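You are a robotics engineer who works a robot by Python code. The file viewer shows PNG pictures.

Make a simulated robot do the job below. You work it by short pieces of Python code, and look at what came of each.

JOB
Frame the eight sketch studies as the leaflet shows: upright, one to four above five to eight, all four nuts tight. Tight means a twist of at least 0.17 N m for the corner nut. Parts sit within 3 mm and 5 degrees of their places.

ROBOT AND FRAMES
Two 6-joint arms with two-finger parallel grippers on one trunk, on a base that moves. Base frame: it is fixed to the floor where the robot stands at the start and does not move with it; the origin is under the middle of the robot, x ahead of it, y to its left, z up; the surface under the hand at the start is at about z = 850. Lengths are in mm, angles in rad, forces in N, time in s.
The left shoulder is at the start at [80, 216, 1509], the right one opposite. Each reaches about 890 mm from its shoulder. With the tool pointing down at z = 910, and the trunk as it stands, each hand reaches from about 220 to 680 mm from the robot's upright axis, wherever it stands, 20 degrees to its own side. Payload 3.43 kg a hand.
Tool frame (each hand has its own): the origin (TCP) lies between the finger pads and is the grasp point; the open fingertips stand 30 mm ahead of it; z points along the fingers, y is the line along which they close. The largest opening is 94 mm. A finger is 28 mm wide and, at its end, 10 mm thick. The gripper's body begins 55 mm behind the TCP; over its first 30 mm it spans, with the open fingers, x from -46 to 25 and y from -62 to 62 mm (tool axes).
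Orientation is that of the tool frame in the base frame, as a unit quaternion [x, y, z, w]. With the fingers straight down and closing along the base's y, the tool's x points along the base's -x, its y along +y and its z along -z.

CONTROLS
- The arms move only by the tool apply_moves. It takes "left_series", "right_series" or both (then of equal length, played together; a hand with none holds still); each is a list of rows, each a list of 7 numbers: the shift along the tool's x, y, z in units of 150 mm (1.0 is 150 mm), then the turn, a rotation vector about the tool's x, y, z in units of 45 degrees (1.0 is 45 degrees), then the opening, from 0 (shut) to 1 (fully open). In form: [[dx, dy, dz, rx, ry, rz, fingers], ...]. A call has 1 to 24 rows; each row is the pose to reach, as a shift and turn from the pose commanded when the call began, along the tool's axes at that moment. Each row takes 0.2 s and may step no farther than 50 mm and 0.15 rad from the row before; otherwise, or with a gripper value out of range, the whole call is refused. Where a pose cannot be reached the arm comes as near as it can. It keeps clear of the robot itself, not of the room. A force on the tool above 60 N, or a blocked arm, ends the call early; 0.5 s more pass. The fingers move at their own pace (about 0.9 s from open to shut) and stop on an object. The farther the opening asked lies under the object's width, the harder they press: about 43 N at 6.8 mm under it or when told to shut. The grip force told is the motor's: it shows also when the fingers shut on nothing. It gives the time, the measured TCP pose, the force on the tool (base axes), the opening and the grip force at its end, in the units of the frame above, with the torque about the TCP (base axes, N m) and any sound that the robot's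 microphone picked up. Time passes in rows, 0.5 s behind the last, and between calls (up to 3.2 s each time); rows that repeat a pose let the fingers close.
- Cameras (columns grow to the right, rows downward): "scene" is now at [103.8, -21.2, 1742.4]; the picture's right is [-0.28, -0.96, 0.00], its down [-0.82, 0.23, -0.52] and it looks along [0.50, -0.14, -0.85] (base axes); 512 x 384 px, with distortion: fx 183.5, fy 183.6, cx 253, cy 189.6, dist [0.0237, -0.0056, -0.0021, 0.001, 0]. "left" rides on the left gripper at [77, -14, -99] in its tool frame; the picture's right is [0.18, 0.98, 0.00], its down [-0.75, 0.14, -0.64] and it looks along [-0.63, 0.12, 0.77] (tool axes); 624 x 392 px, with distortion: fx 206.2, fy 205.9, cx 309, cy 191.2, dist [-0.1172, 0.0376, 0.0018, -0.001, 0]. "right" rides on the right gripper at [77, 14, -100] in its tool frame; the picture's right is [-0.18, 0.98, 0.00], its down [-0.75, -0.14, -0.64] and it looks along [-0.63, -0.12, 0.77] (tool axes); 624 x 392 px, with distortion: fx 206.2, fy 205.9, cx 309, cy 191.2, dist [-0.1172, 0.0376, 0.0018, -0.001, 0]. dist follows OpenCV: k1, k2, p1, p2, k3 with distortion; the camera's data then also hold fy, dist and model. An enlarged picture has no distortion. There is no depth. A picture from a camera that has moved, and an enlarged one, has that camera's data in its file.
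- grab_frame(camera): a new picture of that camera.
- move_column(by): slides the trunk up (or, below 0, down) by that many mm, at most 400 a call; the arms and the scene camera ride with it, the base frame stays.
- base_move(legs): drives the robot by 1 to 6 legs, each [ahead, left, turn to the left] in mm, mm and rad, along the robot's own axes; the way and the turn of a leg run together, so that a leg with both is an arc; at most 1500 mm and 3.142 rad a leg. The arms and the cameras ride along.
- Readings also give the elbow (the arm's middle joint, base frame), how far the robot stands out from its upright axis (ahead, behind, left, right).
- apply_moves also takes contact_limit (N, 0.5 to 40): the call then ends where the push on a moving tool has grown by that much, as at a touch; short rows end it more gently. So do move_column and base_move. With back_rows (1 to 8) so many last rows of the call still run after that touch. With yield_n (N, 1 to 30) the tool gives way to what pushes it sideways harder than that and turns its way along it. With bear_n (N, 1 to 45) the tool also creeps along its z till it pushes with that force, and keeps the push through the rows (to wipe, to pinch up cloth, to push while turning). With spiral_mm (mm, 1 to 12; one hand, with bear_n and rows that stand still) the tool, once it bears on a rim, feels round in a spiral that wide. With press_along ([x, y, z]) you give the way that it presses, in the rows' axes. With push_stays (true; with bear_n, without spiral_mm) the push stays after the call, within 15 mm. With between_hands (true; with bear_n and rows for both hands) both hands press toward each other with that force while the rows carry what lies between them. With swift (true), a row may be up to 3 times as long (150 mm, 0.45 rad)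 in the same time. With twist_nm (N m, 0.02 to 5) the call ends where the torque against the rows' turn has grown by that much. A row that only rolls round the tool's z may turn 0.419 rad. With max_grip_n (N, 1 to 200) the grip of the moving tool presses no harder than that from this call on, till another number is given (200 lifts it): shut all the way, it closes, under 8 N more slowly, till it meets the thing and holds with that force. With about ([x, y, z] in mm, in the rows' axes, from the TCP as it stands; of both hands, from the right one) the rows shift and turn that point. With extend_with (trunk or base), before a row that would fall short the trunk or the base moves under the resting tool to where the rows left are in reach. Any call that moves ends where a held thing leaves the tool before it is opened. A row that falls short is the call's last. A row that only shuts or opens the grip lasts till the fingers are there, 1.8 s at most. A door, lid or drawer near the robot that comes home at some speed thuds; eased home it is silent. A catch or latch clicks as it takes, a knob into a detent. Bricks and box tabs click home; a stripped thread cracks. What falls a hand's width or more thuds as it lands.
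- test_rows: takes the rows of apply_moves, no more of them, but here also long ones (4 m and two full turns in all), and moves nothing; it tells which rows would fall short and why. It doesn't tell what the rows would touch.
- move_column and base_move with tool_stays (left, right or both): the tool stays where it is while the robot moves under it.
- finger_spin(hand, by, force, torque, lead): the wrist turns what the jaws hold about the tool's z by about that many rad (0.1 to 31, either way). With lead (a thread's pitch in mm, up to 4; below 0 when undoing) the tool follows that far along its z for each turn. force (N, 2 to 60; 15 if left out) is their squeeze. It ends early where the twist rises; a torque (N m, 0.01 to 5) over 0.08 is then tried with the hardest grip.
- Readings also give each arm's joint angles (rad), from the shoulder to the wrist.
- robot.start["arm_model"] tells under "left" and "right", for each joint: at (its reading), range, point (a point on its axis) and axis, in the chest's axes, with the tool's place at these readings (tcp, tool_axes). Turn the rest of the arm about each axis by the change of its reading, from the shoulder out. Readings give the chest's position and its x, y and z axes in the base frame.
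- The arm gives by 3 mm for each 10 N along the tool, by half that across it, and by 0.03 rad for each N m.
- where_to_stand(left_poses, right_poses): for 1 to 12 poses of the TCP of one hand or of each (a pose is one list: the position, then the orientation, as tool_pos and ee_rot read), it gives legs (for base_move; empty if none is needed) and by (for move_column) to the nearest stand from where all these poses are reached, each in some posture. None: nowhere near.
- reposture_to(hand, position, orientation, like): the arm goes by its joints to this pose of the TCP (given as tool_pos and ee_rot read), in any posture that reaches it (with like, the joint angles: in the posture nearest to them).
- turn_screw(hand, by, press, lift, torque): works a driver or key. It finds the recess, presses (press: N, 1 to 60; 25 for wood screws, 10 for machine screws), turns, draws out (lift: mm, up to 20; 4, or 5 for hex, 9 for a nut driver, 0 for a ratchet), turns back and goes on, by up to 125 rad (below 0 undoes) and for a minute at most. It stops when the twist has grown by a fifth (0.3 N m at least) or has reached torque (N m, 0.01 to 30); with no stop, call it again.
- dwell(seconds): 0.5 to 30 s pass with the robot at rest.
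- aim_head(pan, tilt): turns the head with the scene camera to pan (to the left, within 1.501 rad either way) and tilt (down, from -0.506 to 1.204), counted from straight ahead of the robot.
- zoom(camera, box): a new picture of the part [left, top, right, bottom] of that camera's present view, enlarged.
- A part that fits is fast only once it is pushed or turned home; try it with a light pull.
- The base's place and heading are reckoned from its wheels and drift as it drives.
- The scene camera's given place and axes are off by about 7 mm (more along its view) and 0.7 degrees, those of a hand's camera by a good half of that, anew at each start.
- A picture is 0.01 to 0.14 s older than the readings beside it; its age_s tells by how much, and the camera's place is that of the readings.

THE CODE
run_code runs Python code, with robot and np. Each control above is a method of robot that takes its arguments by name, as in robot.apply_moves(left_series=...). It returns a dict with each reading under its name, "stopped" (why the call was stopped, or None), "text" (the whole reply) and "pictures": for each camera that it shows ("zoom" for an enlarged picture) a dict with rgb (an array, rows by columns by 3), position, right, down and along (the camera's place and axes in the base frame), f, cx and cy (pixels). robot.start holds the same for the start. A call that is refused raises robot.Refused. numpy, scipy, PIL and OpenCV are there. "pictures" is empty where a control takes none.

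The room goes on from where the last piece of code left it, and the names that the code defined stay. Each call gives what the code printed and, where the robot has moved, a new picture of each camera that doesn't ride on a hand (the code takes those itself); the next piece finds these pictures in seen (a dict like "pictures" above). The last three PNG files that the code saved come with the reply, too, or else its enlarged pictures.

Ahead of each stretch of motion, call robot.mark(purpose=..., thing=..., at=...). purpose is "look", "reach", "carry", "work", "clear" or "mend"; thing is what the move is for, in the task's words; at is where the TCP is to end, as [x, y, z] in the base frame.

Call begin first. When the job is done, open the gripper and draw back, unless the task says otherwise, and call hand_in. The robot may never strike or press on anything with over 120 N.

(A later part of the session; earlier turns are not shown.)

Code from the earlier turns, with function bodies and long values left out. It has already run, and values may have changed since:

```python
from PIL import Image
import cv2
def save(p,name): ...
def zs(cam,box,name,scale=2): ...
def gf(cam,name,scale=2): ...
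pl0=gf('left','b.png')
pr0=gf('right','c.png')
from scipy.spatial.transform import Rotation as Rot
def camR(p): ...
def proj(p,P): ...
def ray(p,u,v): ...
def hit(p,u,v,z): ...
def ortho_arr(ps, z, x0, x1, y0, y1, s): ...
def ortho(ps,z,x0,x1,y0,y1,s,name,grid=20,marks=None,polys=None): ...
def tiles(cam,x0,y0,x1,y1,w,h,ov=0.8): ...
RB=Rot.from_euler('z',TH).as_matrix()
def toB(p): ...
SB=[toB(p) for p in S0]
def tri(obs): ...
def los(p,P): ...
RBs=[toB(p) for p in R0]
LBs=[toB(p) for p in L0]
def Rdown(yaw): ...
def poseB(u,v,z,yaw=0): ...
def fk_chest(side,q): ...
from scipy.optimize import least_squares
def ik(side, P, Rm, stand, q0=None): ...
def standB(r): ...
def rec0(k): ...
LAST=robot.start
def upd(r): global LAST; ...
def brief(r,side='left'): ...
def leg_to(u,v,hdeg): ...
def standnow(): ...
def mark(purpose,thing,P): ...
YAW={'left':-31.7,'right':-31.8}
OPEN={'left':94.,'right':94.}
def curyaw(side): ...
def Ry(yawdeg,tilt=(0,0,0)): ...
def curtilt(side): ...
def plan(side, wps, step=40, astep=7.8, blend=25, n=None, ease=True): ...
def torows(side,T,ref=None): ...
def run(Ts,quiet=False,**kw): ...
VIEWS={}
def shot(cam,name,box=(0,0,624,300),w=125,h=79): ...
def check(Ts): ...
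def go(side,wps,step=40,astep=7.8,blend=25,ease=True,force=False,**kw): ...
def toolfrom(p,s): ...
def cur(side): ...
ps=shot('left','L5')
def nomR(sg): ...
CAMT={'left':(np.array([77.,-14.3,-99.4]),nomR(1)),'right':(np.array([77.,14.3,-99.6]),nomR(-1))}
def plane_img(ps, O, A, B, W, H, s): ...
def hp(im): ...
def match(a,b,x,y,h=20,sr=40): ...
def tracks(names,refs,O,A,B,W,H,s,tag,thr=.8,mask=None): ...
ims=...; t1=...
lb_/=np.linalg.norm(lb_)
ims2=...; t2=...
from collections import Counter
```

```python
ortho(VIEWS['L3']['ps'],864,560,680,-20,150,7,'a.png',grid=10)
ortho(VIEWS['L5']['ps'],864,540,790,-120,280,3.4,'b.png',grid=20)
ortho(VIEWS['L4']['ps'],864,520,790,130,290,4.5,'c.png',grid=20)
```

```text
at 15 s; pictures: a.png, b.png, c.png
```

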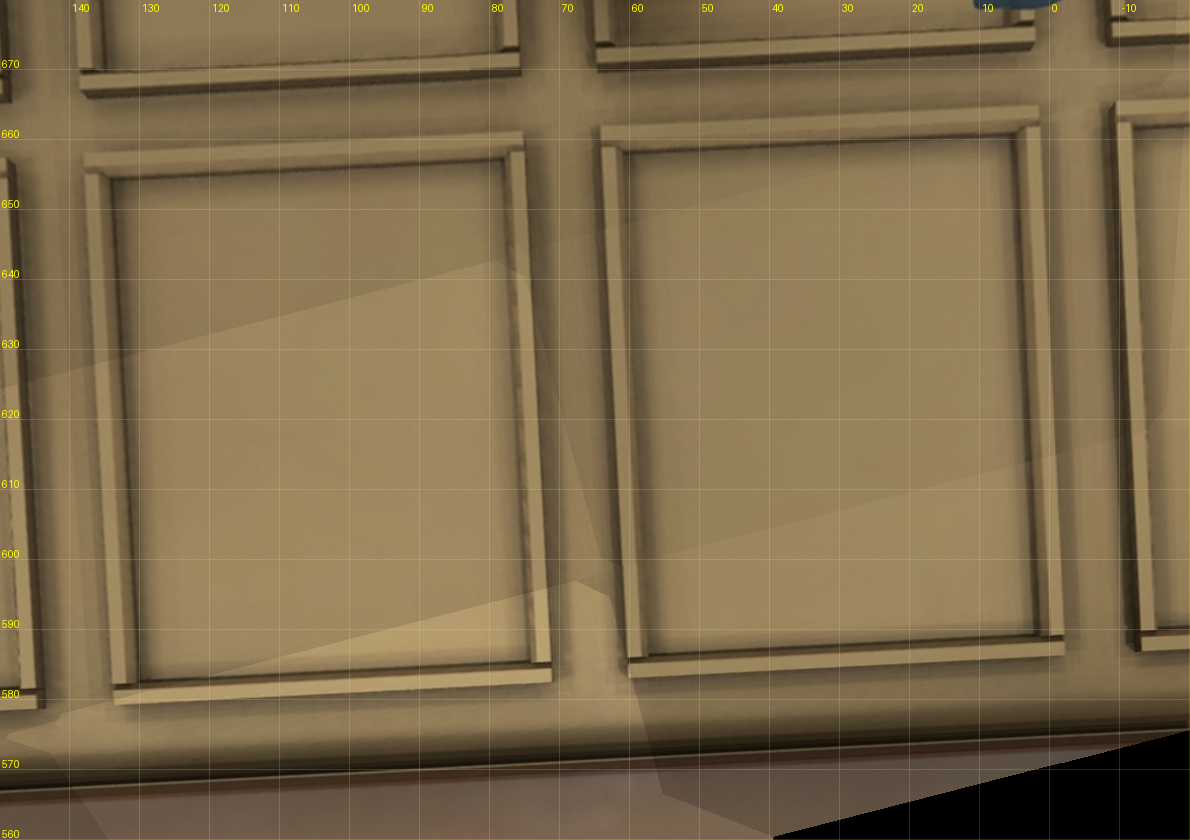

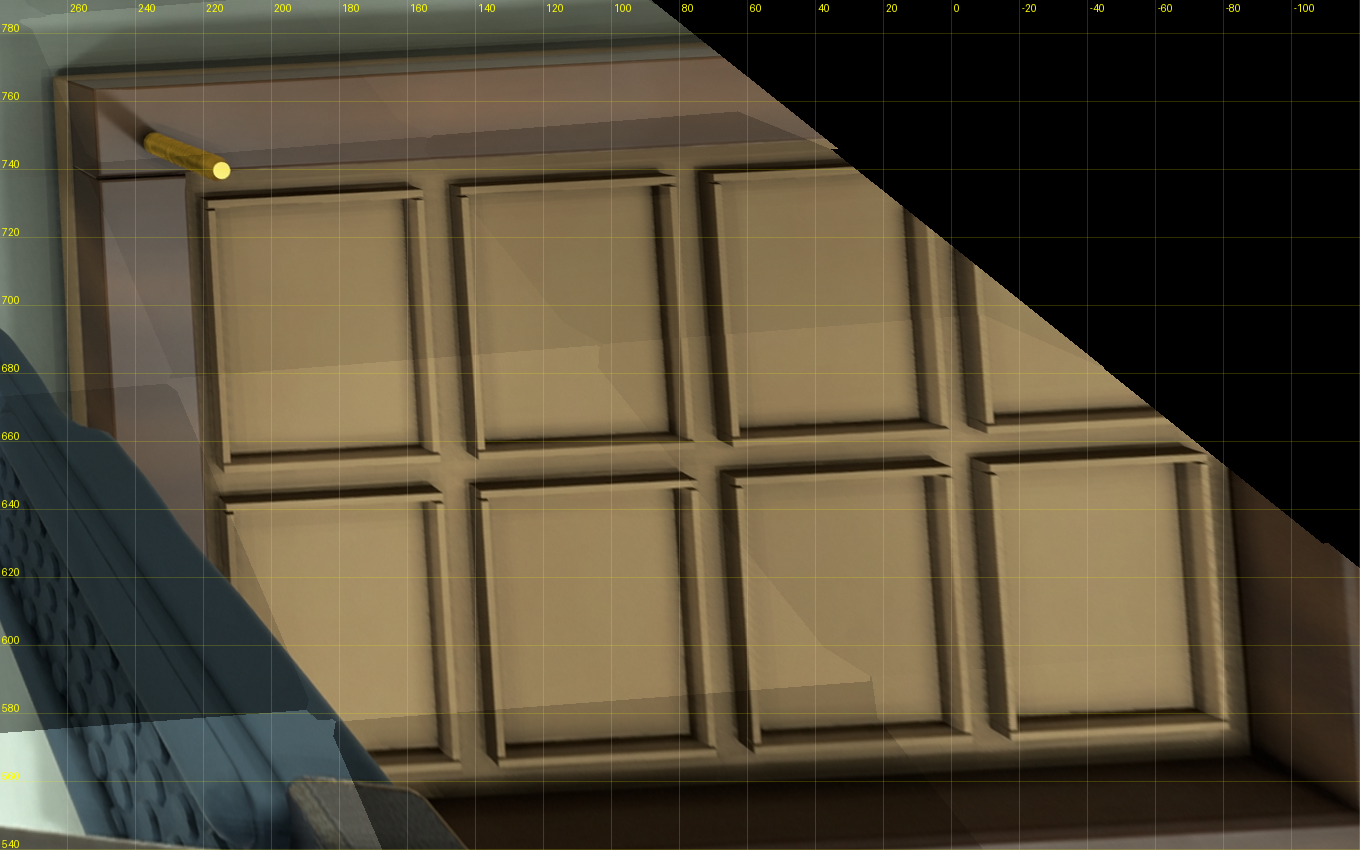

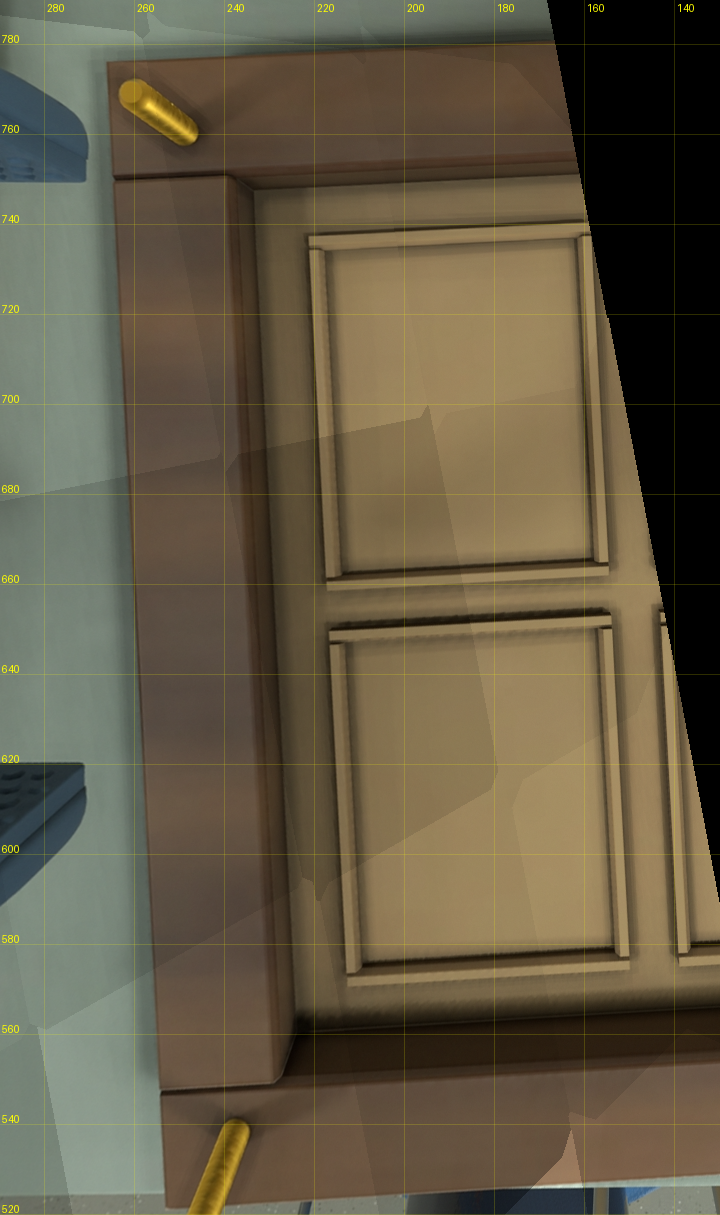

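```python
def opx(c,r,z,x1,y1,s): return np.array([x1-(r+.5)/s,y1-(c+.5)/s,z])
GOBS=[]  # view, kind, id, point
def addg(view,o,d):
    for k,v in d.items():
        for nm,(c,r) in v.items(): GOBS.append((view,k,nm,opx(c,r,*o)))
addg('L3',(864,680,150,7),{6:dict(TL=(85,154),TR=(523,132),BL=(114,704),BR=(552,681)),7:dict(TL=(600,127),TR=(1038,105),BL=(628,677),BR=(1064,654))})
addg('L3',(864,840,290,3),{5:dict(TL=(233,557),TR=(424,548),BL=(248,792),BR=(436,783)),8:dict(TL=(897,524),TR=(1085,515),BL=(908,758),BR=(1095,749)),2:dict(TL=(442,280),TR=(631,271)),4:dict(TR=(1074,249)),'s':dict(BL=(67,876),TR=(1238,42))})
addg('L2',(864,840,290,3),{8:dict(TL=(907,521),TR=(1096,512),BL=(919,757),BR=(1108,747)),4:dict(TL=(891,255),BL=(905,493),BR=(1094,484)),3:dict(TL=(669,267),TR=(859,257),BL=(684,505),BR=(872,495)),2:dict(TL=(448,280),TR=(636,270),BL=(463,517)),1:dict(TR=(415,282)),'s':dict(BR=(1164,806))})
addg('L5',(864,790,280,3.4),{1:dict(TL=(207,199),TR=(422,189),BL=(224,471),BR=(440,460)),2:dict(TL=(460,186),TR=(676,176),BL=(478,458),BR=(694,447)),6:dict(TL=(481,490),TR=(697,479),BL=(499,766),BR=(717,755)),8:dict(TL=(989,463),TR=(1207,453),BL=(1010,739),BR=(1229,728)),'s':dict(TL=(221.5,170.5))})
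addg('L4',(864,790,290,4.5),{1:dict(TL=(308,236),BL=(326,590),BR=(608,574)),5:dict(TL=(329,632),TR=(611,616),BL=(347,985),BR=(629,970)),'s':dict(TL=(132,93))})
def R2(a): return np.array([[np.cos(a),-np.sin(a)],[np.sin(a),np.cos(a)]])
def gridpt(g,k,nm):
    su=1 if nm[0]=='T' else -1; sv=1 if nm[1]=='L' else -1
    if k=='s': d=np.array([su*g[8]/2,sv*g[9]/2]); z=g[10]
    else:
        i=(k-1)%4; j=(k-1)//4; d=np.array([(.5-j)*g[4]+su*g[6]/2,(1.5-i)*g[5]+sv*g[7]/2]); z=g[3]
    return np.r_[g[:2]+R2(g[2])@d,z]
def camdir(view,P):
    p=VIEWS[view]['ps'][0]; d=camR(p).T@(P-p['position']); return d/np.linalg.norm(d)
def corrected(p,cam,m):
    # m: 3 shift (tool axes), 3 rotvec (tool axes)
    P,R=toolfrom(p,cam)
    return P+R@(CAMT[cam][0]+m[:3]), R@Rot.from_rotvec(m[3:6]).as_matrix()@CAMT[cam][1]
def BA(names,GOBS,TR,loose=('L0',),sp=.4,sr=.0012):
    nv=len(names); G=[(names.index(v),k,nm,camdir(v,P)) for v,k,nm,P in GOBS]
    TO=[[(names.index(v),camdir(v,P)) for v,P in t['ob'].items() if v in names] for t in TR]
    x0=np.r_[np.zeros(6),665,70,.05,862,88,74,78,62,209,332,900,868,np.zeros(6*nv)]
    def cams(x):
        C=[]
        for i,n in enumerate(names):
            o,R=corrected(VIEWS[n]['ps'][0],'left',x[:6]); e=x[18+6*i:24+6*i]
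            C.append((o+e[:3],Rot.from_rotvec(e[3:]).as_matrix()@R))
        return C
    def f(x):
        C=cams(x); r=[x[:3]/3,x[3:6]/.007]
        for i,n in enumerate(names):
            e=x[18+6*i:24+6*i]; r.append(e/([6,6,1,sr,sr,.01] if n in loose else [sp]*3+[sr]*3))
        for i,k,nm,d in G:
            o,R=C[i]; q=R.T@(gridpt(x[6:17],k,nm)-o); q/=np.linalg.norm(q); r.append((q-d)/.0015)
        for t,ob in zip(TR,TO):
            rays=[(C[i][0],C[i][1]@d) for i,d in ob]
            if t['tag']=='card': X=np.mean([o+d*(x[17]-o[2])/d[2] for o,d in rays],0)
            else: X=tri(rays)[0]
            for o,d in rays:
                q=X-o; r.append((q/np.linalg.norm(q)-d)/.001)
        return np.concatenate(r)
    s=least_squares(f,x0,loss='soft_l1',x_scale=np.r_[1,1,1,.002,.002,.002,1,1,.003,np.ones(9),np.tile([1,1,1,.002,.002,.002],nv)])
    cov=np.linalg.inv(s.jac.T@s.jac); sd=np.sqrt(np.diag(cov))
    print('rms',np.sqrt(np.mean(s.fun**2)),'max',np.abs(s.fun).max())
    print('mount',s.x[:3],np.degrees(s.x[3:6]),'sd',sd[:3],np.degrees(sd[3:6]))
    print('grid',s.x[6:17],np.degrees(s.x[8]),'cardz',s.x[17],'sd',sd[6:18])
    for i,n in enumerate(names): e=s.x[18+6*i:24+6*i]; print(n,e[:3],np.degrees(e[3:]))
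    return s
s=BA(['L0','L1','L2','L3','L4','L5'],GOBS,t1+t2)
```

```text
rms 0.3673149207146052 max 2.959168508357979
mount [ 2.26  1.27 -0.02] [ 0.17  0.6  -0.34] sd [0.53 0.43 3.  ] [0.05 0.08 0.13]
grid [661.53  70.87   0.06 863.22  88.04  73.99  78.74  63.02 208.7  329.02 898.51] 3.326699492346059 cardz 870.5723493537262 sd [0.32 0.31 0.   3.05 0.22 0.15 0.2  0.17 0.55 0.72 3.05 3.05]
L0 [ 2.67 -3.64 -0.86] [ 0.01  0.01 -0.59]
L1 [ 0.26 -0.01  0.27] [-0.09  0.03 -0.03]
L2 [-0.14  0.   -0.32] [ 0.05 -0.04 -0.01]
L3 [-0.32 -0.09  0.81] [-0.01  0.02  0.03]
L4 [0.07 0.32 0.13] [ 0.05 -0.01  0.03]
L5 [ 0.09 -0.15 -0.74] [ 0.   -0.05 -0.01]
at 15 s; pictures: none, as the robot has not moved
```

```python
FO=[('L3',opx(414,512,864,840,290,3),(14,47.05)),('L3',opx(408,388,864,840,290,3),(-14,47.05)),('L3',opx(837,484,864,840,290,3),(14,-47.05)),('L3',opx(831,362,864,840,290,3),(-14,-47.05)),
    ('L4',opx(697,695,870,980,500,3),(14,-43.05)),('L4',opx(696,1071,870,980,500,3),(14,43.05)),('L5',opx(294,808,870,980,500,3),(14,-38)),('L5',opx(615,843,870,980,500,3),(14,38))]
m=s.x[:6].copy()
Rc=Rot.from_rotvec(m[3:]).as_matrix()@CAMT['left'][1]
rays=[(np.array([x,y,30.]),-(Rc@camdir(v,P))) for v,P,(x,y) in FO]
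X,res=tri(rays); print(X,res,X-CAMT['left'][0])
```

```text
[ 78.74 -12.82 -95.98] [0.21 0.72 0.3  0.74 0.25 0.19 0.76 0.37] [1.74 1.48 3.42]
at 15 s; pictures: none, as the robot has not moved
```

```python
MOUNT={'left':np.r_[2.1,1.35,4.0,s.x[3:6]],'right':np.zeros(6)}
GRID=s.x[6:17].copy(); GRID[3]-=4.0; GRID[10]-=4.0; ZC=s.x[17]-4.0
def fix(p,cam):
    q=dict(p); o,R=corrected(p,cam,MOUNT[cam]); q['position']=o; q['right'],q['down'],q['along']=R.T; return q
def fx(name):
    V=VIEWS[name]; return [fix(p,V['cam']) for p in V['ps']]
def sample(ps,P):
    sh=P.shape[:-1]; P=P.reshape(-1,P.shape[-2],3); out=np.zeros(P.shape,np.float32); best=np.full(len(P),-1e9)
    for p in ps:   # one tile per profile
        uv=proj(p,P).astype(np.float32); h,w=p['rgb'].shape[:2]
        m=np.minimum(np.minimum(uv[...,0],w-1-uv[...,0]),np.minimum(uv[...,1],h-1-uv[...,1])).min(1)
        ok=(m>0)&(m>best)
        if ok.any():
            out[ok]=cv2.remap(p['rgb'],uv[...,0],uv[...,1],cv2.INTER_LINEAR)[ok]; best[ok]=m[ok]
    return out.reshape(sh+(3,))
from scipy.ndimage import gaussian_filter1d as gf1
def rectpoly(u,v,yaw,L,W):
    return [np.array([u,v])+R2(np.radians(yaw))@np.array([a*L/2,b*W/2]) for a,b in ((1,1),(1,-1),(-1,-1),(-1,1))]
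def fitcard(ps,u,v,yaw,z,L=72.5,W=56.3,T=4.5,free=False,rng=(7,3,1.5)):
    C=ps[0]['position']; x=np.array([u,v,np.radians(yaw),L,W],float)
    for rr in rng:
        pts=[]; t=np.arange(-rr,rr+.01,.1)
        for ax,sg in ((0,1),(0,-1),(1,1),(1,-1)):
            Rm=R2(x[2]); n=Rm[:,ax]*sg; e=Rm[:,1-ax]; h=x[3+ax]/2; l=x[4-ax]/2
            c=x[:2]+n*h; zz=z-T if (C[:2]-c)@n>0 else z
            B=c+np.linspace(-l+4,l-4,24)[:,None]*e
            P=np.concatenate([B[:,None]+t[None,:,None]*n,np.full((24,len(t),1),zz)],-1)
            I=sample(ps,P); g=gf1(np.log(I[...,2]+15),2,axis=1,order=1)
            for i in range(24):
                j=np.argmin(g[i]); a=I[i,max(j-8,0)]; b=I[i,min(j+8,len(t)-1)]
                if g[i,j]<-.015 and 1<j<len(t)-2 and a[2]>.62*a[0] and a[0]>.95*a[2] and a[1]>70 and b[0]>b[2]*1.1:
                    pts.append((ax,sg,*P[i,j,:2]))
        pts=np.array(pts)
        def f(y):
            d=(pts[:,2:]-y[:2])@R2(y[2]); ax=pts[:,0].astype(int)
            return np.r_[d[np.arange(len(d)),ax]*pts[:,1]-y[3+ax]/2,(y[3:]-[L,W])*(.05 if free else 3)]
        so=least_squares(f,x,loss='cauchy',f_scale=.3); x=so.x
    ok=np.abs(so.fun[:-2])<.4
    cnt=[int((ok&(pts[:,0]==a)&(pts[:,1]==b)).sum()) for a,b in ((0,1),(0,-1),(1,1),(1,-1))]
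    return np.array([x[0],x[1],np.degrees(x[2]),x[3],x[4]]),cnt
init={1:(712,353,-7),5:(620,363,-11),2:(722,441,-8),4:(628,449,-2),8:(815,436,-6),7:(812,362,-10),3:(908,348,-2),6:(915,428,-7)}
for vn,ks in (('L5',(1,5,2)),('L4',(1,5,3,6)),('L3',(1,5,2,4,8))):
    for k in ks: print(vn,k,*fitcard(fx(vn),*init[k],ZC,free=True))
print(GRID,ZC)
```

```text
L5 1 [712.61 352.    -7.44  72.57  56.35] [22, 24, 24, 24]
L5 5 [623.3  361.83 -10.67  72.94  56.41] [24, 24, 24, 24]
L5 2 [722.2  440.71  -7.86  72.41  56.33] [21, 13, 24, 14]
L4 1 [713.33 351.23  -7.34  72.    56.33] [24, 24, 24, 23]
L4 5 [623.63 361.17 -10.6   70.09  56.38] [24, 14, 24, 17]
L4 3 [904.7  347.01  -1.91  72.41  56.44] [24, 24, 24, 24]
L4 6 [914.07 426.49  -6.87  65.    57.06] [24, 1, 21, 24]
L3 1 [713.5  350.67  -7.47  71.98  56.57] [24, 23, 24, 17]
L3 5 [624.98 360.28 -10.42  71.73  56.53] [24, 24, 24, 24]
L3 2 [723.1  438.72  -7.88  71.93  57.2 ] [24, 22, 24, 24]
L3 4 [629.61 445.04  -1.84  71.89  56.95] [24, 1, 14, 24]
L3 8 [816.64 432.47  -5.9   72.37  57.26] [23, 24, 23, 23]
[661.53  70.87   0.06 859.22  88.04  73.99  78.74  63.02 208.7  329.02 894.51] 866.5723493537262
at 15 s; pictures: none, as the robot has not moved
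```

```python
def curtilt(side):
    P,R=cur(side); y=np.degrees(np.arctan2(R[1,1],R[0,1]))-90
    return np.degrees(Rot.from_matrix(R@Rdown(np.radians(y)).T).as_rotvec())
def st(side):
    P,R=cur(side); print(side,'at',P.round(2),'yaw %.2f'%curyaw(side),'tilt',curtilt(side).round(2))
def run(Ts,quiet=False,**kw):
    N=len(next(iter(Ts.values()))); nc=int(np.ceil(N/24)); b=np.linspace(0,N,nc+1).round().astype(int)
    for i in range(nc):
        a={s+'_series':torows(s,T[b[i]:b[i+1]]) for s,T in Ts.items()}
        r=upd(robot.apply_moves(**a,**kw))
        for s,T in Ts.items(): YAW[s]=T[b[i+1]-1][3]; OPEN[s]=T[b[i+1]-1][4]
        extra=[l for l in r['text'].split('\n') if not any(l.startswith(x) for x in ('time','left_','right_','trunk','robot x','stands','chest','head','left joints allow','right joints allow'))]
        if extra: print('  >>',extra)
        if r['stopped'] or 'out of reach' in r['text']: break
    for s in Ts:
        YAW[s]=curyaw(s)
        if not quiet or r['stopped']:
            print('t=%.1f'%r['time'],s,cur(s)[0].round(1),'yaw %.1f'%YAW[s],'tilt',curtilt(s)[:2].round(1),'F',(RB.T@np.array(r[s+'_wrist_force'])).round(1),'gap',r[s+'_finger_gap'],'grip',r[s+'_grip_force'],r['stopped'] or '')
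    return r
def pic(cam,name,box,scale=1.5): return fix(toB(zs(cam,box,name,1)),cam) if cam!='scene' else toB(zs(cam,box,name,1))
mark('reach','sketch study 1',[712.8,351.7,893.5])
go('left',[(712.8,351.7,912,172.6,69),(712.8,351.7,893.5,172.6,69)],step=16,blend=8)
shot('left','g1',(150,40,470,260),110,70)
print(fitcard(fx('g1'),712.8,351.7,-7.4,ZC,72.2,56.3,free=True))
zs('left',[200,90,420,230],'a.png',2)
```

```text
t=16.7 left [714.1 350.5 895.2] yaw 172.9 tilt [0. 0.] F [ 0.2 -0.3  5.7] gap 68.9 grip 0.0 
(array([713.85, 351.36,  -7.23,  72.32,  56.13]), [24, 24, 24, 24])
at 17 s; pictures: scene, a.png
```

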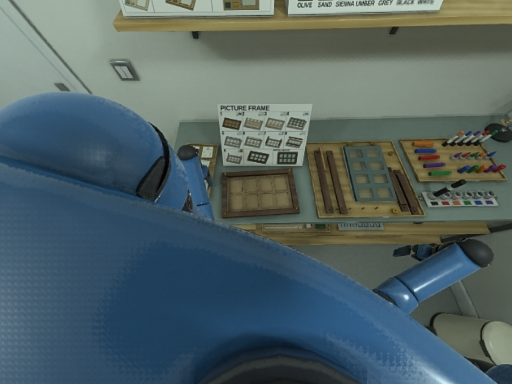

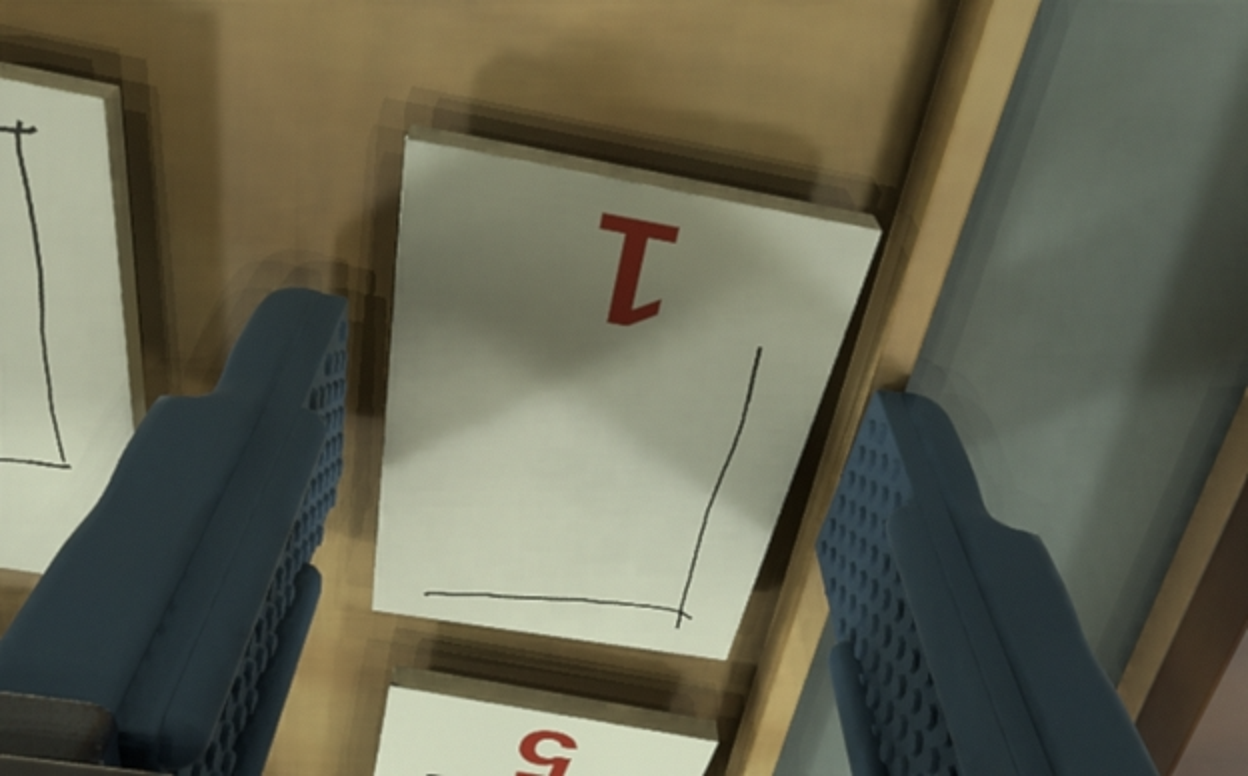

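```python
import matplotlib; matplotlib.use('Agg'); import matplotlib.pyplot as plt
fig,ax=plt.subplots(4,1,figsize=(13,10))
for a,vn in zip(ax,('L3','L4','L5','g1')):
    ps=fx(vn); t=np.arange(-62,-15,.1); e=R2(np.radians(-7.4))
    P=np.array([[np.r_[np.array([713.2,351.5])+e@[du,tt],865] for tt in t] for du in np.linspace(26,32,7)])
    I=sample(ps,P).mean(0); a.plot(t,I); c=e.T@(ps[0]['position'][:2]-[713.2,351.5]); a.set_title('%s cam %.1f h %.1f'%(vn,c[1],ps[0]['position'][2]-865)); a.set_xticks(np.arange(-62,-15,2)); a.grid()
plt.tight_layout(); plt.savefig('a.png'); plt.close()
print(LAST['left_ft_torque'],RB.T@LAST['left_ft_torque'])
```

```text
Traceback (most recent call last):
  File "code27", line 2, in <module>
    import matplotlib; matplotlib.use('Agg'); import matplotlib.pyplot as plt
    ^^^^^^^^^^^^^^^^^
ModuleNotFoundError: No module named 'matplotlib'
at 17 s; pictures: none, as the robot has not moved
```

```python
e=R2(np.radians(-7.4)); A=np.r_[-e[:,1],0]; B=np.r_[-e[:,0],0]; rows=[]
for vn in ('L3','L4','L5','g1'):
    ps=fx(vn); O=np.r_[np.array([713.2,351.5])+e@[38,-15],865]
    im=plane_img(ps,O,A,B,1000,240,20); c=e.T@(ps[0]['position'][:2]-[713.2,351.5]); print(vn,'cam',-c[1],'h',ps[0]['position'][2]-865)
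    im[:8,::20]=255; im[:16,::100]=255; rows.append(im)
Image.fromarray(np.vstack(rows)).save('a.png')
print(RB.T@LAST['left_ft_torque'])
```

```text
L3 cam 309.80298479852087 h 182.58499064824127
L4 cam 181.8519392838471 h 182.60013776733717
L5 cam -15.361345158911602 h 177.10746906319014
g1 cam -12.4570444732988 h 125.59991553761972
[-0.21  0.04  0.02]
at 17 s; pictures: a.png
```

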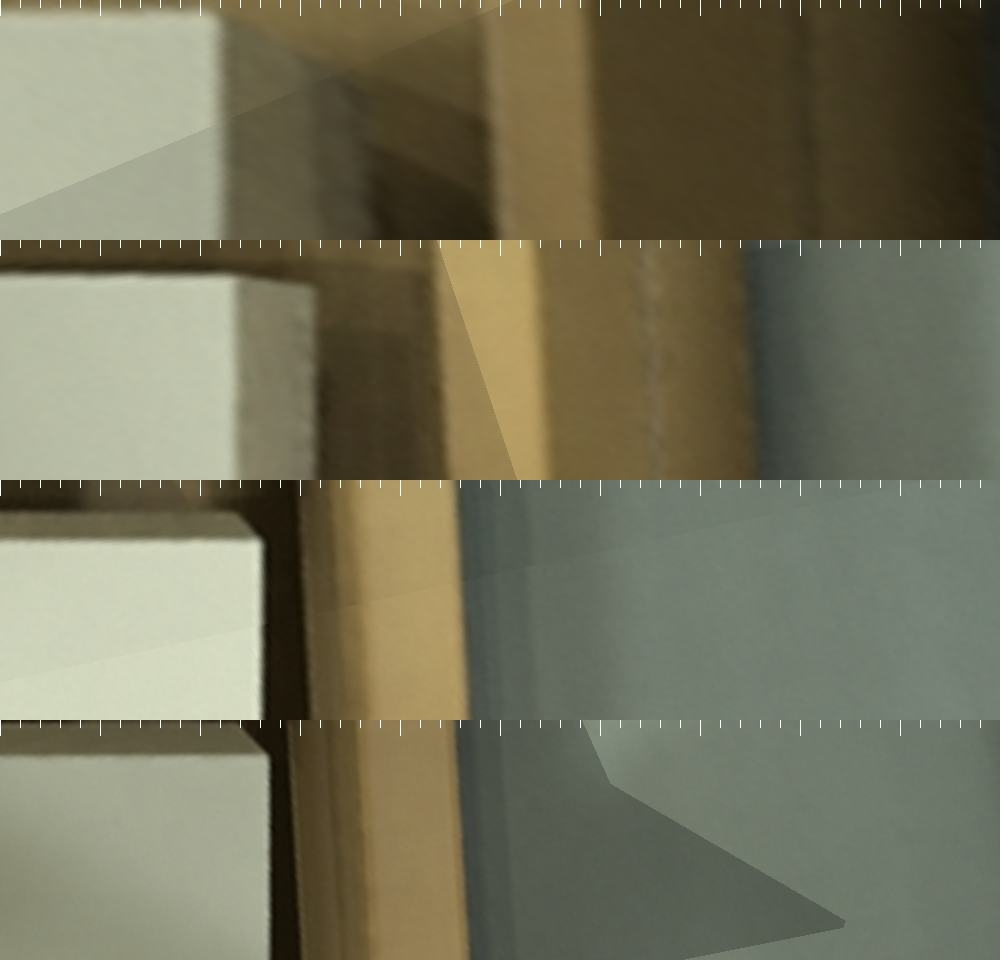

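```python
MOUNT['left'][2]=0.4; GRID[3]+=3.6; GRID[10]+=3.6; ZC+=3.6
def rel(side,steps,**kw):
    # steps: (du,dv,dz,dyaw,open) cumulative from the commanded pose
    P,R=cur(side); rows=[]
    for du,dv,dz,dy,o in steps:
        rows.append([*map(float,R.T@[du,dv,dz]/150),*map(float,R.T@[0,0,np.radians(dy)]/(np.pi/4)),float(np.clip(o/94,0,1))])
    r=upd(robot.apply_moves(**{side+'_series':rows},**kw)); OPEN[side]=steps[-1][4]; YAW[side]=curyaw(side)
    extra=[l for l in r['text'].split('\n') if not any(l.startswith(x) for x in ('time','left_','right_','trunk','robot x','stands','chest','head','left joints allow','right joints allow'))]
    print('t=%.1f'%r['time'],side,cur(side)[0].round(1),'yaw %.1f'%YAW[side],'F',(RB.T@np.array(r[side+'_wrist_force'])).round(1),'T',(RB.T@np.array(r[side+'_ft_torque'])).round(2),'gap',r[side+'_finger_gap'],'grip',r[side+'_grip_force'],r['stopped'] or '',extra or '')
    return r
def recess(k):
    i=(k-1)%4; j=(k-1)//4
    return GRID[:2]+R2(GRID[2])@np.array([(.5-j)*88,(1.5-i)*74])
FY=np.degrees(GRID[2])
r=rel('left',[(0,0,3.4,0,69),(0,0,3.4,0,0)],max_grip_n=15)
print(recess(1),FY)
zs('left',[200,90,420,230],'a.png',2)
```

```text
t=18.2 left [713.1 352.  895.2] yaw 172.8 F [-0.2  1.   1.5] T [ 0.01 -0.02 -0.01] gap 55.2 grip 12.4  
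[699.02 184.23] 3.326699492346059
at 18 s; pictures: scene, a.png
```

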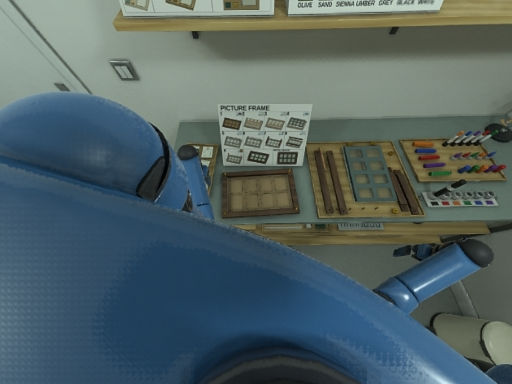

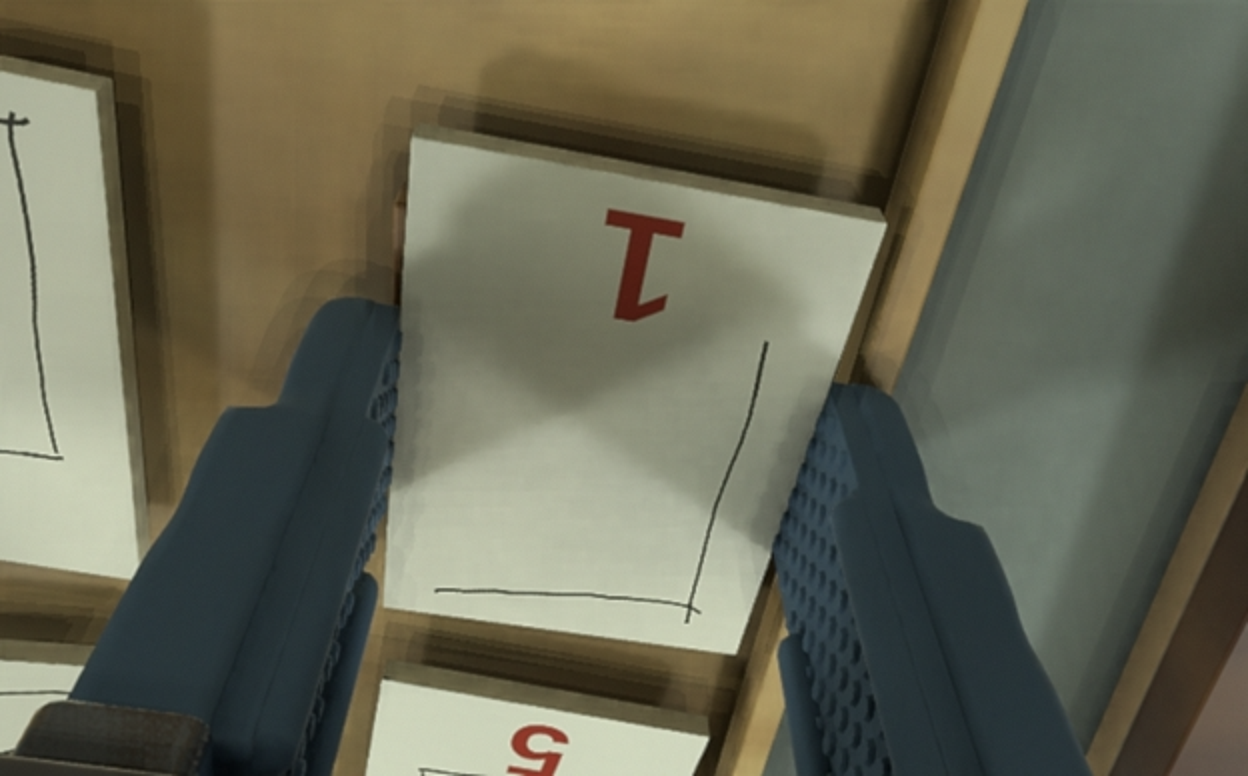

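```python
rc=recess(1)
mark('carry','sketch study 1',[*rc,893])
go('left',[(712.8,351.7,915,172.8,0),(711,330,938,150,0),(*rc,936,FY+8,0),(*rc,906,FY,0)],blend=14)
shot('left','h1',(100,20,520,270),110,70)
P,R=cur('left')
print(fitcard(fx('h1'),P[0],P[1],curyaw('left'),P[2]-25,72.2,56.2,free=True))
ortho(fx('h1'),GRID[3],600,780,90,270,6,'a.png',grid=0,polys=[rectpoly(*recess(k),FY,78.7,63) for k in (1,2,5,6)])
```

```text
t=23.5 left [698.3 183.5 905.1] yaw 3.3 tilt [-0.   0.3] F [-1.  -0.4 -0.6] gap 55.2 grip 11.9 
(array([697.5 , 183.49,   3.85,  71.52,  55.84]), [24, 24, 13, 11])
at 24 s; pictures: scene, a.png
```

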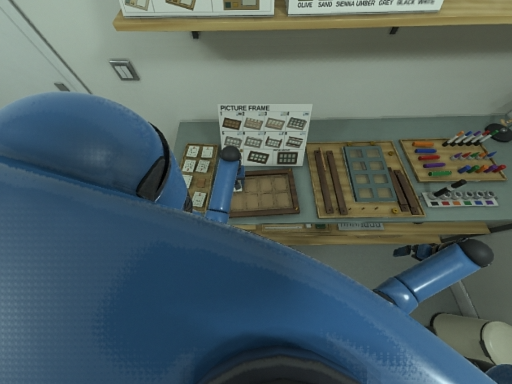

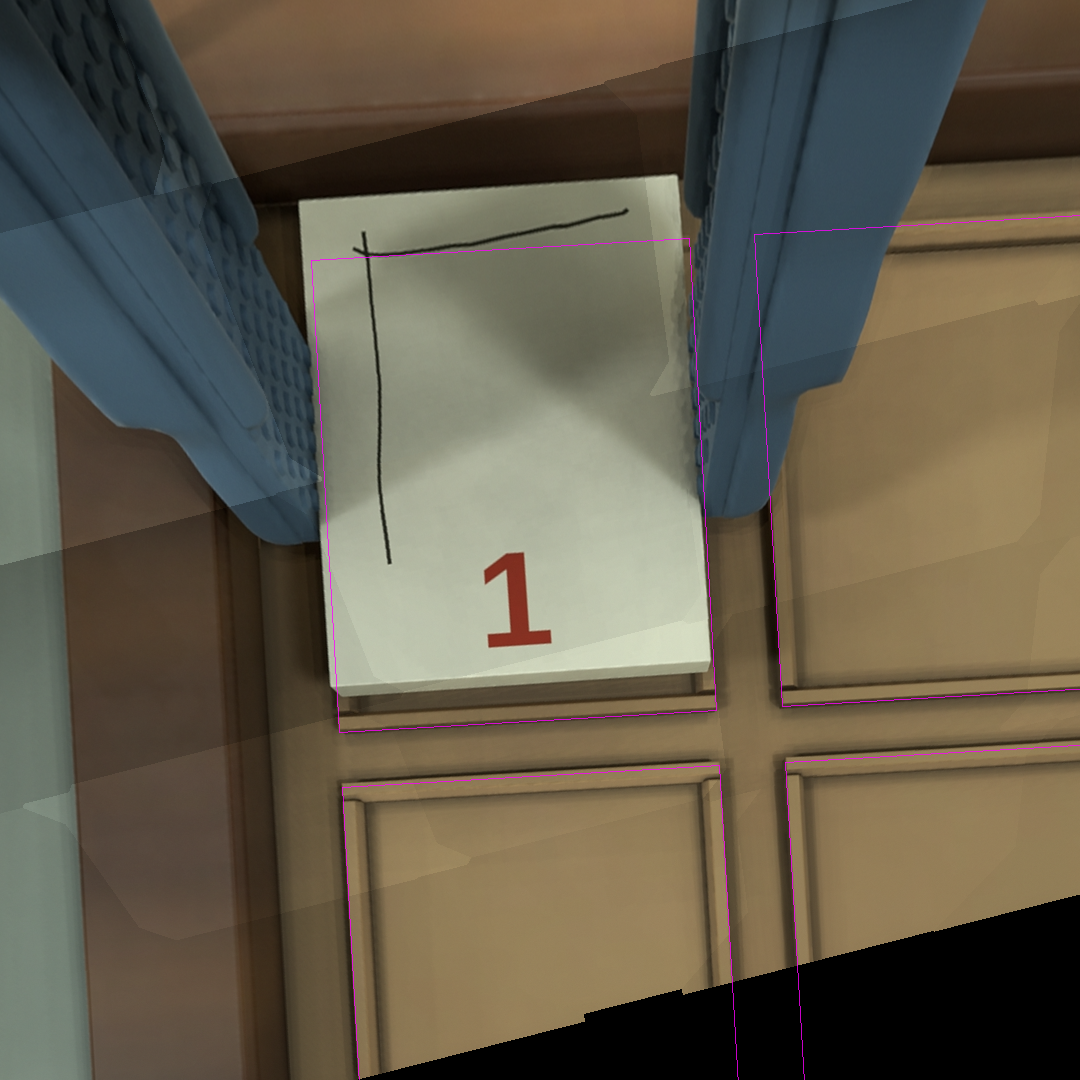

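```python
r=rel('left',[(1.2,.5,-4,-.4,0),(1.2,.5,-8,-.4,0),(1.2,.5,-10.5,-.4,0),(1.2,.5,-12,-.4,0),(1.2,.5,-13,-.4,0)],contact_limit=4)
zs('left',[200,90,420,230],'a.png',1)
shot('left','h1',(100,20,520,270),110,70)
P,R=cur('left')
print(fitcard(fx('h1'),P[0],P[1],curyaw('left'),P[2]-25.9,72.2,56.2,free=True))
ortho(fx('h1'),GRID[3],600,780,90,270,6,'b.png',grid=0,polys=[rectpoly(*recess(k),FY,78.7,63) for k in (1,2,5,6)])
```

```text
t=25.0 left [699.8 184.  893.5] yaw 2.9 F [-0.1  0.3 -0.6] T [-0.03  0.01  0.01] gap 55.2 grip 12.0  
(array([699.51, 184.1 ,   3.34,  71.93,  56.28]), [24, 24, 13, 11])
at 25 s; pictures: scene, a.png, b.png
```

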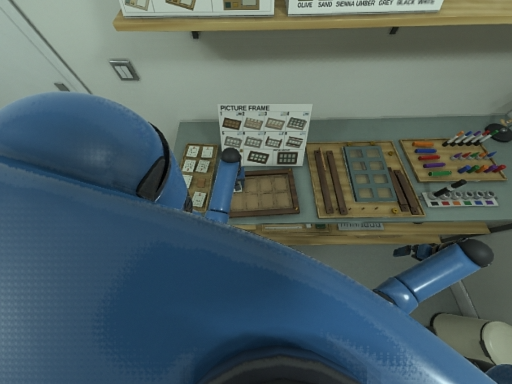

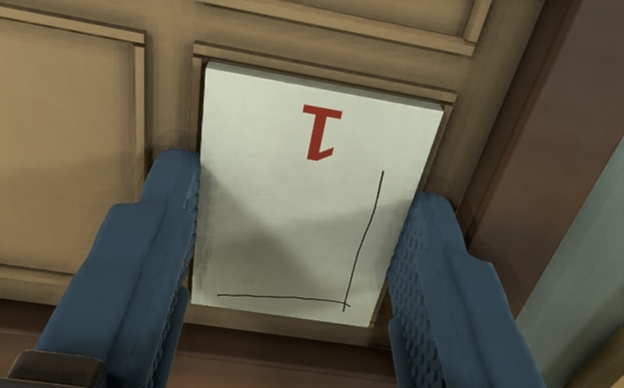

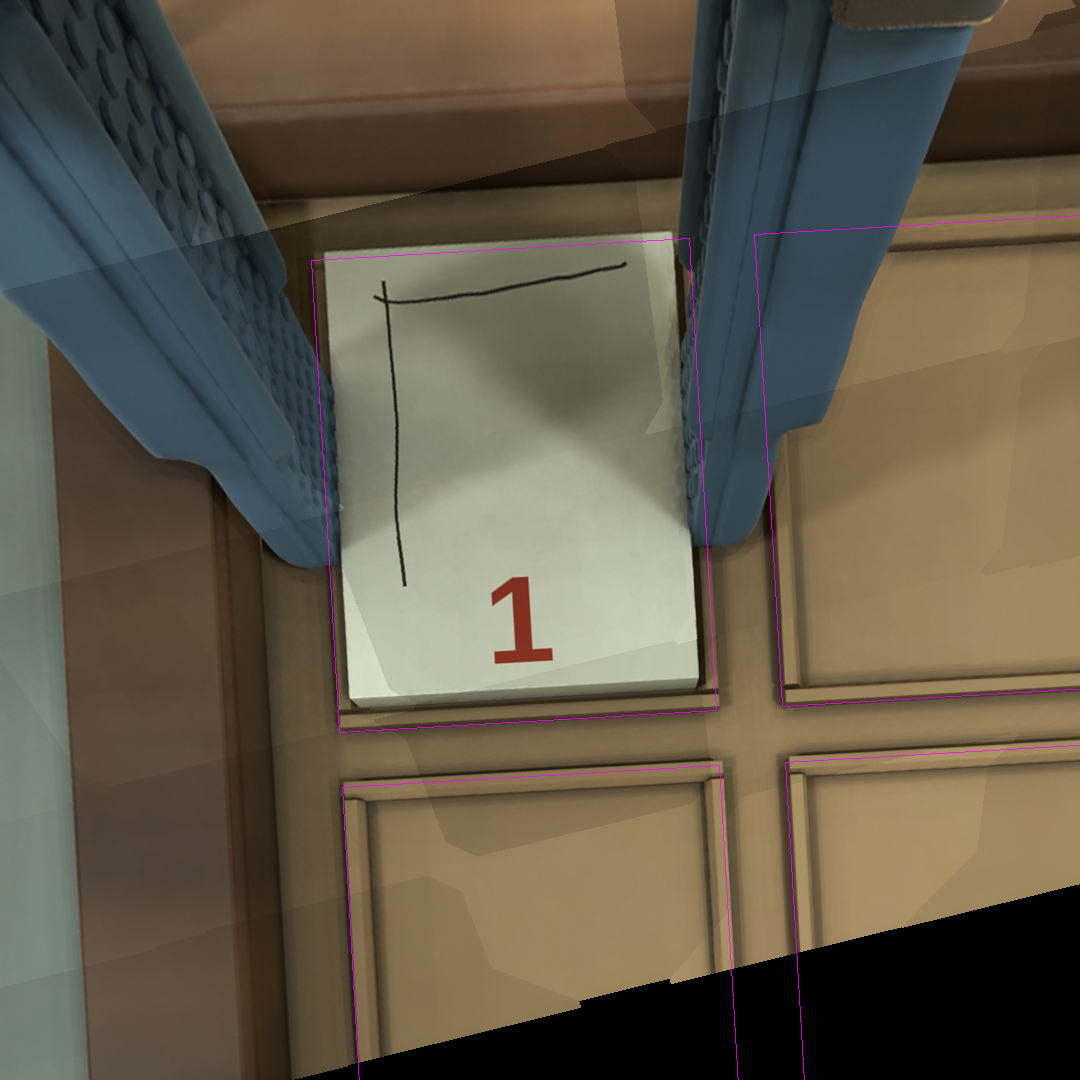

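```python
r=rel('left',[(0,0,-1.2,0,0),(0,0,-1.2,0,61)])
mark('clear','sketch study 1',[*rc,930])
shot('left','h1',(100,20,520,270),110,70)
print(fitcard(fx('h1'),*rc,FY,865,72.2,56.2,T=2,free=True))
ortho(fx('h1'),GRID[3],640,760,120,250,7,'a.png',grid=0,polys=[rectpoly(*recess(k),FY,78.7,63) for k in (1,2,5,6)])
```

```text
t=25.6 left [699.8 184.  893.3] yaw 2.9 F [-0.2  1.   1.9] T [-0.06 -0.03  0.01] gap 61.3 grip 0.1  
(array([700.05, 184.05,   3.41,  71.55,  56.32]), [24, 24, 24, 24])
at 26 s; pictures: scene, a.png
```

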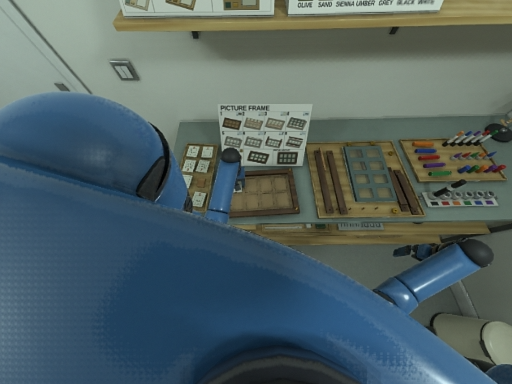

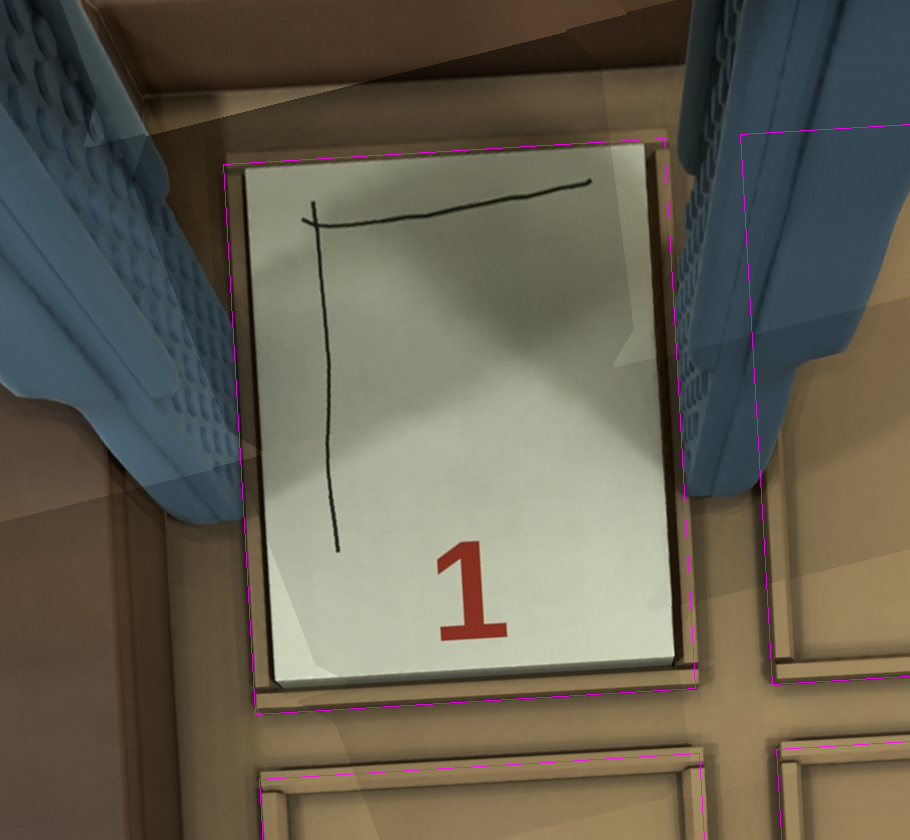

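```python
CARD={2:(722.5,440.0,-7.9,0),3:(904.7,347.2,-1.9,1),4:(629.0,446.0,-1.8,0),5:(623.6,361.3,-10.6,1),6:(911,427.5,-6.9,1),7:(812,361,-10,0),8:(816.2,433.6,-5.9,0)}
def inhand(dz=-26.5):
    shot('left','h',(130,40,490,250),110,70); ps=fx('h'); P,R=cur('left'); y=curyaw('left'); z=P[2]+dz; C=ps[0]['position']
    f,c=fitcard(ps,P[0],P[1],y,z,72.15,56.15,T=4.8,free=True)
    sc=(f[3]+f[4])/(72.15+56.15); z=C[2]-(C[2]-z)/sc; uv=C[:2]+(f[:2]-C[:2])/sc
    print('  card',uv,'yaw %.2f'%f[2],'top-TCP %.1f'%(z-P[2]),'off',R2(np.radians(y)).T@(uv-P[:2]),'size',f[3:],c)
    return uv,f[2],z
def reach_card(k,via=(),op=68,zend=896.8):
    u,v,y,f=CARD[k]; y=y+180*f; P,R=cur('left'); y0=curyaw('left')
    mark('reach','sketch study %d'%k,[u,v,zend])
    go('left',[(P[0],P[1],915,y0,OPEN['left']),(P[0]+(u-P[0])*.08,P[1]+(v-P[1])*.08,938,y0+(y-y0)*.05,op),*via,(u,v,934,y-(y-y0)*.03,op),(u,v,912,y,op)],blend=14)
    shot('left','g',(130,20,490,270),110,70)
    ft,c=fitcard(fx('g'),u,v,y-180*f,ZC,72.15,56.15,T=4.8,free=True); print('  seen',ft,c)
    return ft,c
def grip_card(k,ft,op=68,zend=896.8):
    y=ft[2]+180*CARD[k][3]; P,R=cur('left'); d=np.r_[ft[:2],zend]-P; dy=y-curyaw('left')
    r=rel('left',[(d[0],d[1],d[2]*.45,dy,op),(d[0],d[1],d[2]*.85,dy,op),(*d,dy,op),(*d,dy,0)],max_grip_n=15)
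    assert 53.5<r['left_finger_gap']<57.5
def carry_card(k,via=()):
    rc=recess(k); P,R=cur('left'); y0=curyaw('left')
    mark('carry','sketch study %d'%k,[*rc,893])
    go('left',[(P[0],P[1],915,y0,0),(P[0]+(rc[0]-P[0])*.08,P[1]+(rc[1]-P[1])*.08,938,y0+(FY-y0)*.08,0),*via,(*rc,936,FY-(FY-y0)*.04,0),(*rc,906,FY,0)],blend=14)
    o=inhand()
    ortho(fx('h'),GRID[3],rc[0]-100,rc[0]+70,rc[1]-100,rc[1]+100,5,'a.png',grid=0,polys=[rectpoly(*recess(j),FY,78.7,63) for j in range(1,9)])
    return o
ft,c=reach_card(2)
assert min(c)>=8 and np.hypot(*(ft[:2]-CARD[2][:2]))<4
grip_card(2,ft)
o=carry_card(2)
```

```text
t=27.9 left [721.9 438.4 911.1] yaw -8.1 tilt [0.2 0. ] F [ 0.  -0.8 -0.1] gap 68.1 grip 0.0 
  seen [724.09 440.46  -8.03  71.97  55.94] [24, 24, 24, 24]
t=30.4 left [723.7 440.5 899. ] yaw -8.1 F [-0.3 -0.5  0. ] T [0.   0.03 0.  ] gap 55.2 grip 12.1  
t=33.2 left [704.4 112.  905. ] yaw 3.6 tilt [0.1 0.4] F [ 0.4 -0.4 -0.4] gap 55.2 grip 11.7 
  card [704.25 112.29] yaw 3.77 top-TCP -27.1 off [-0.11  0.31] size [71.7  56.04] [24, 24, 13, 12]
at 33 s; pictures: scene, a.png
```

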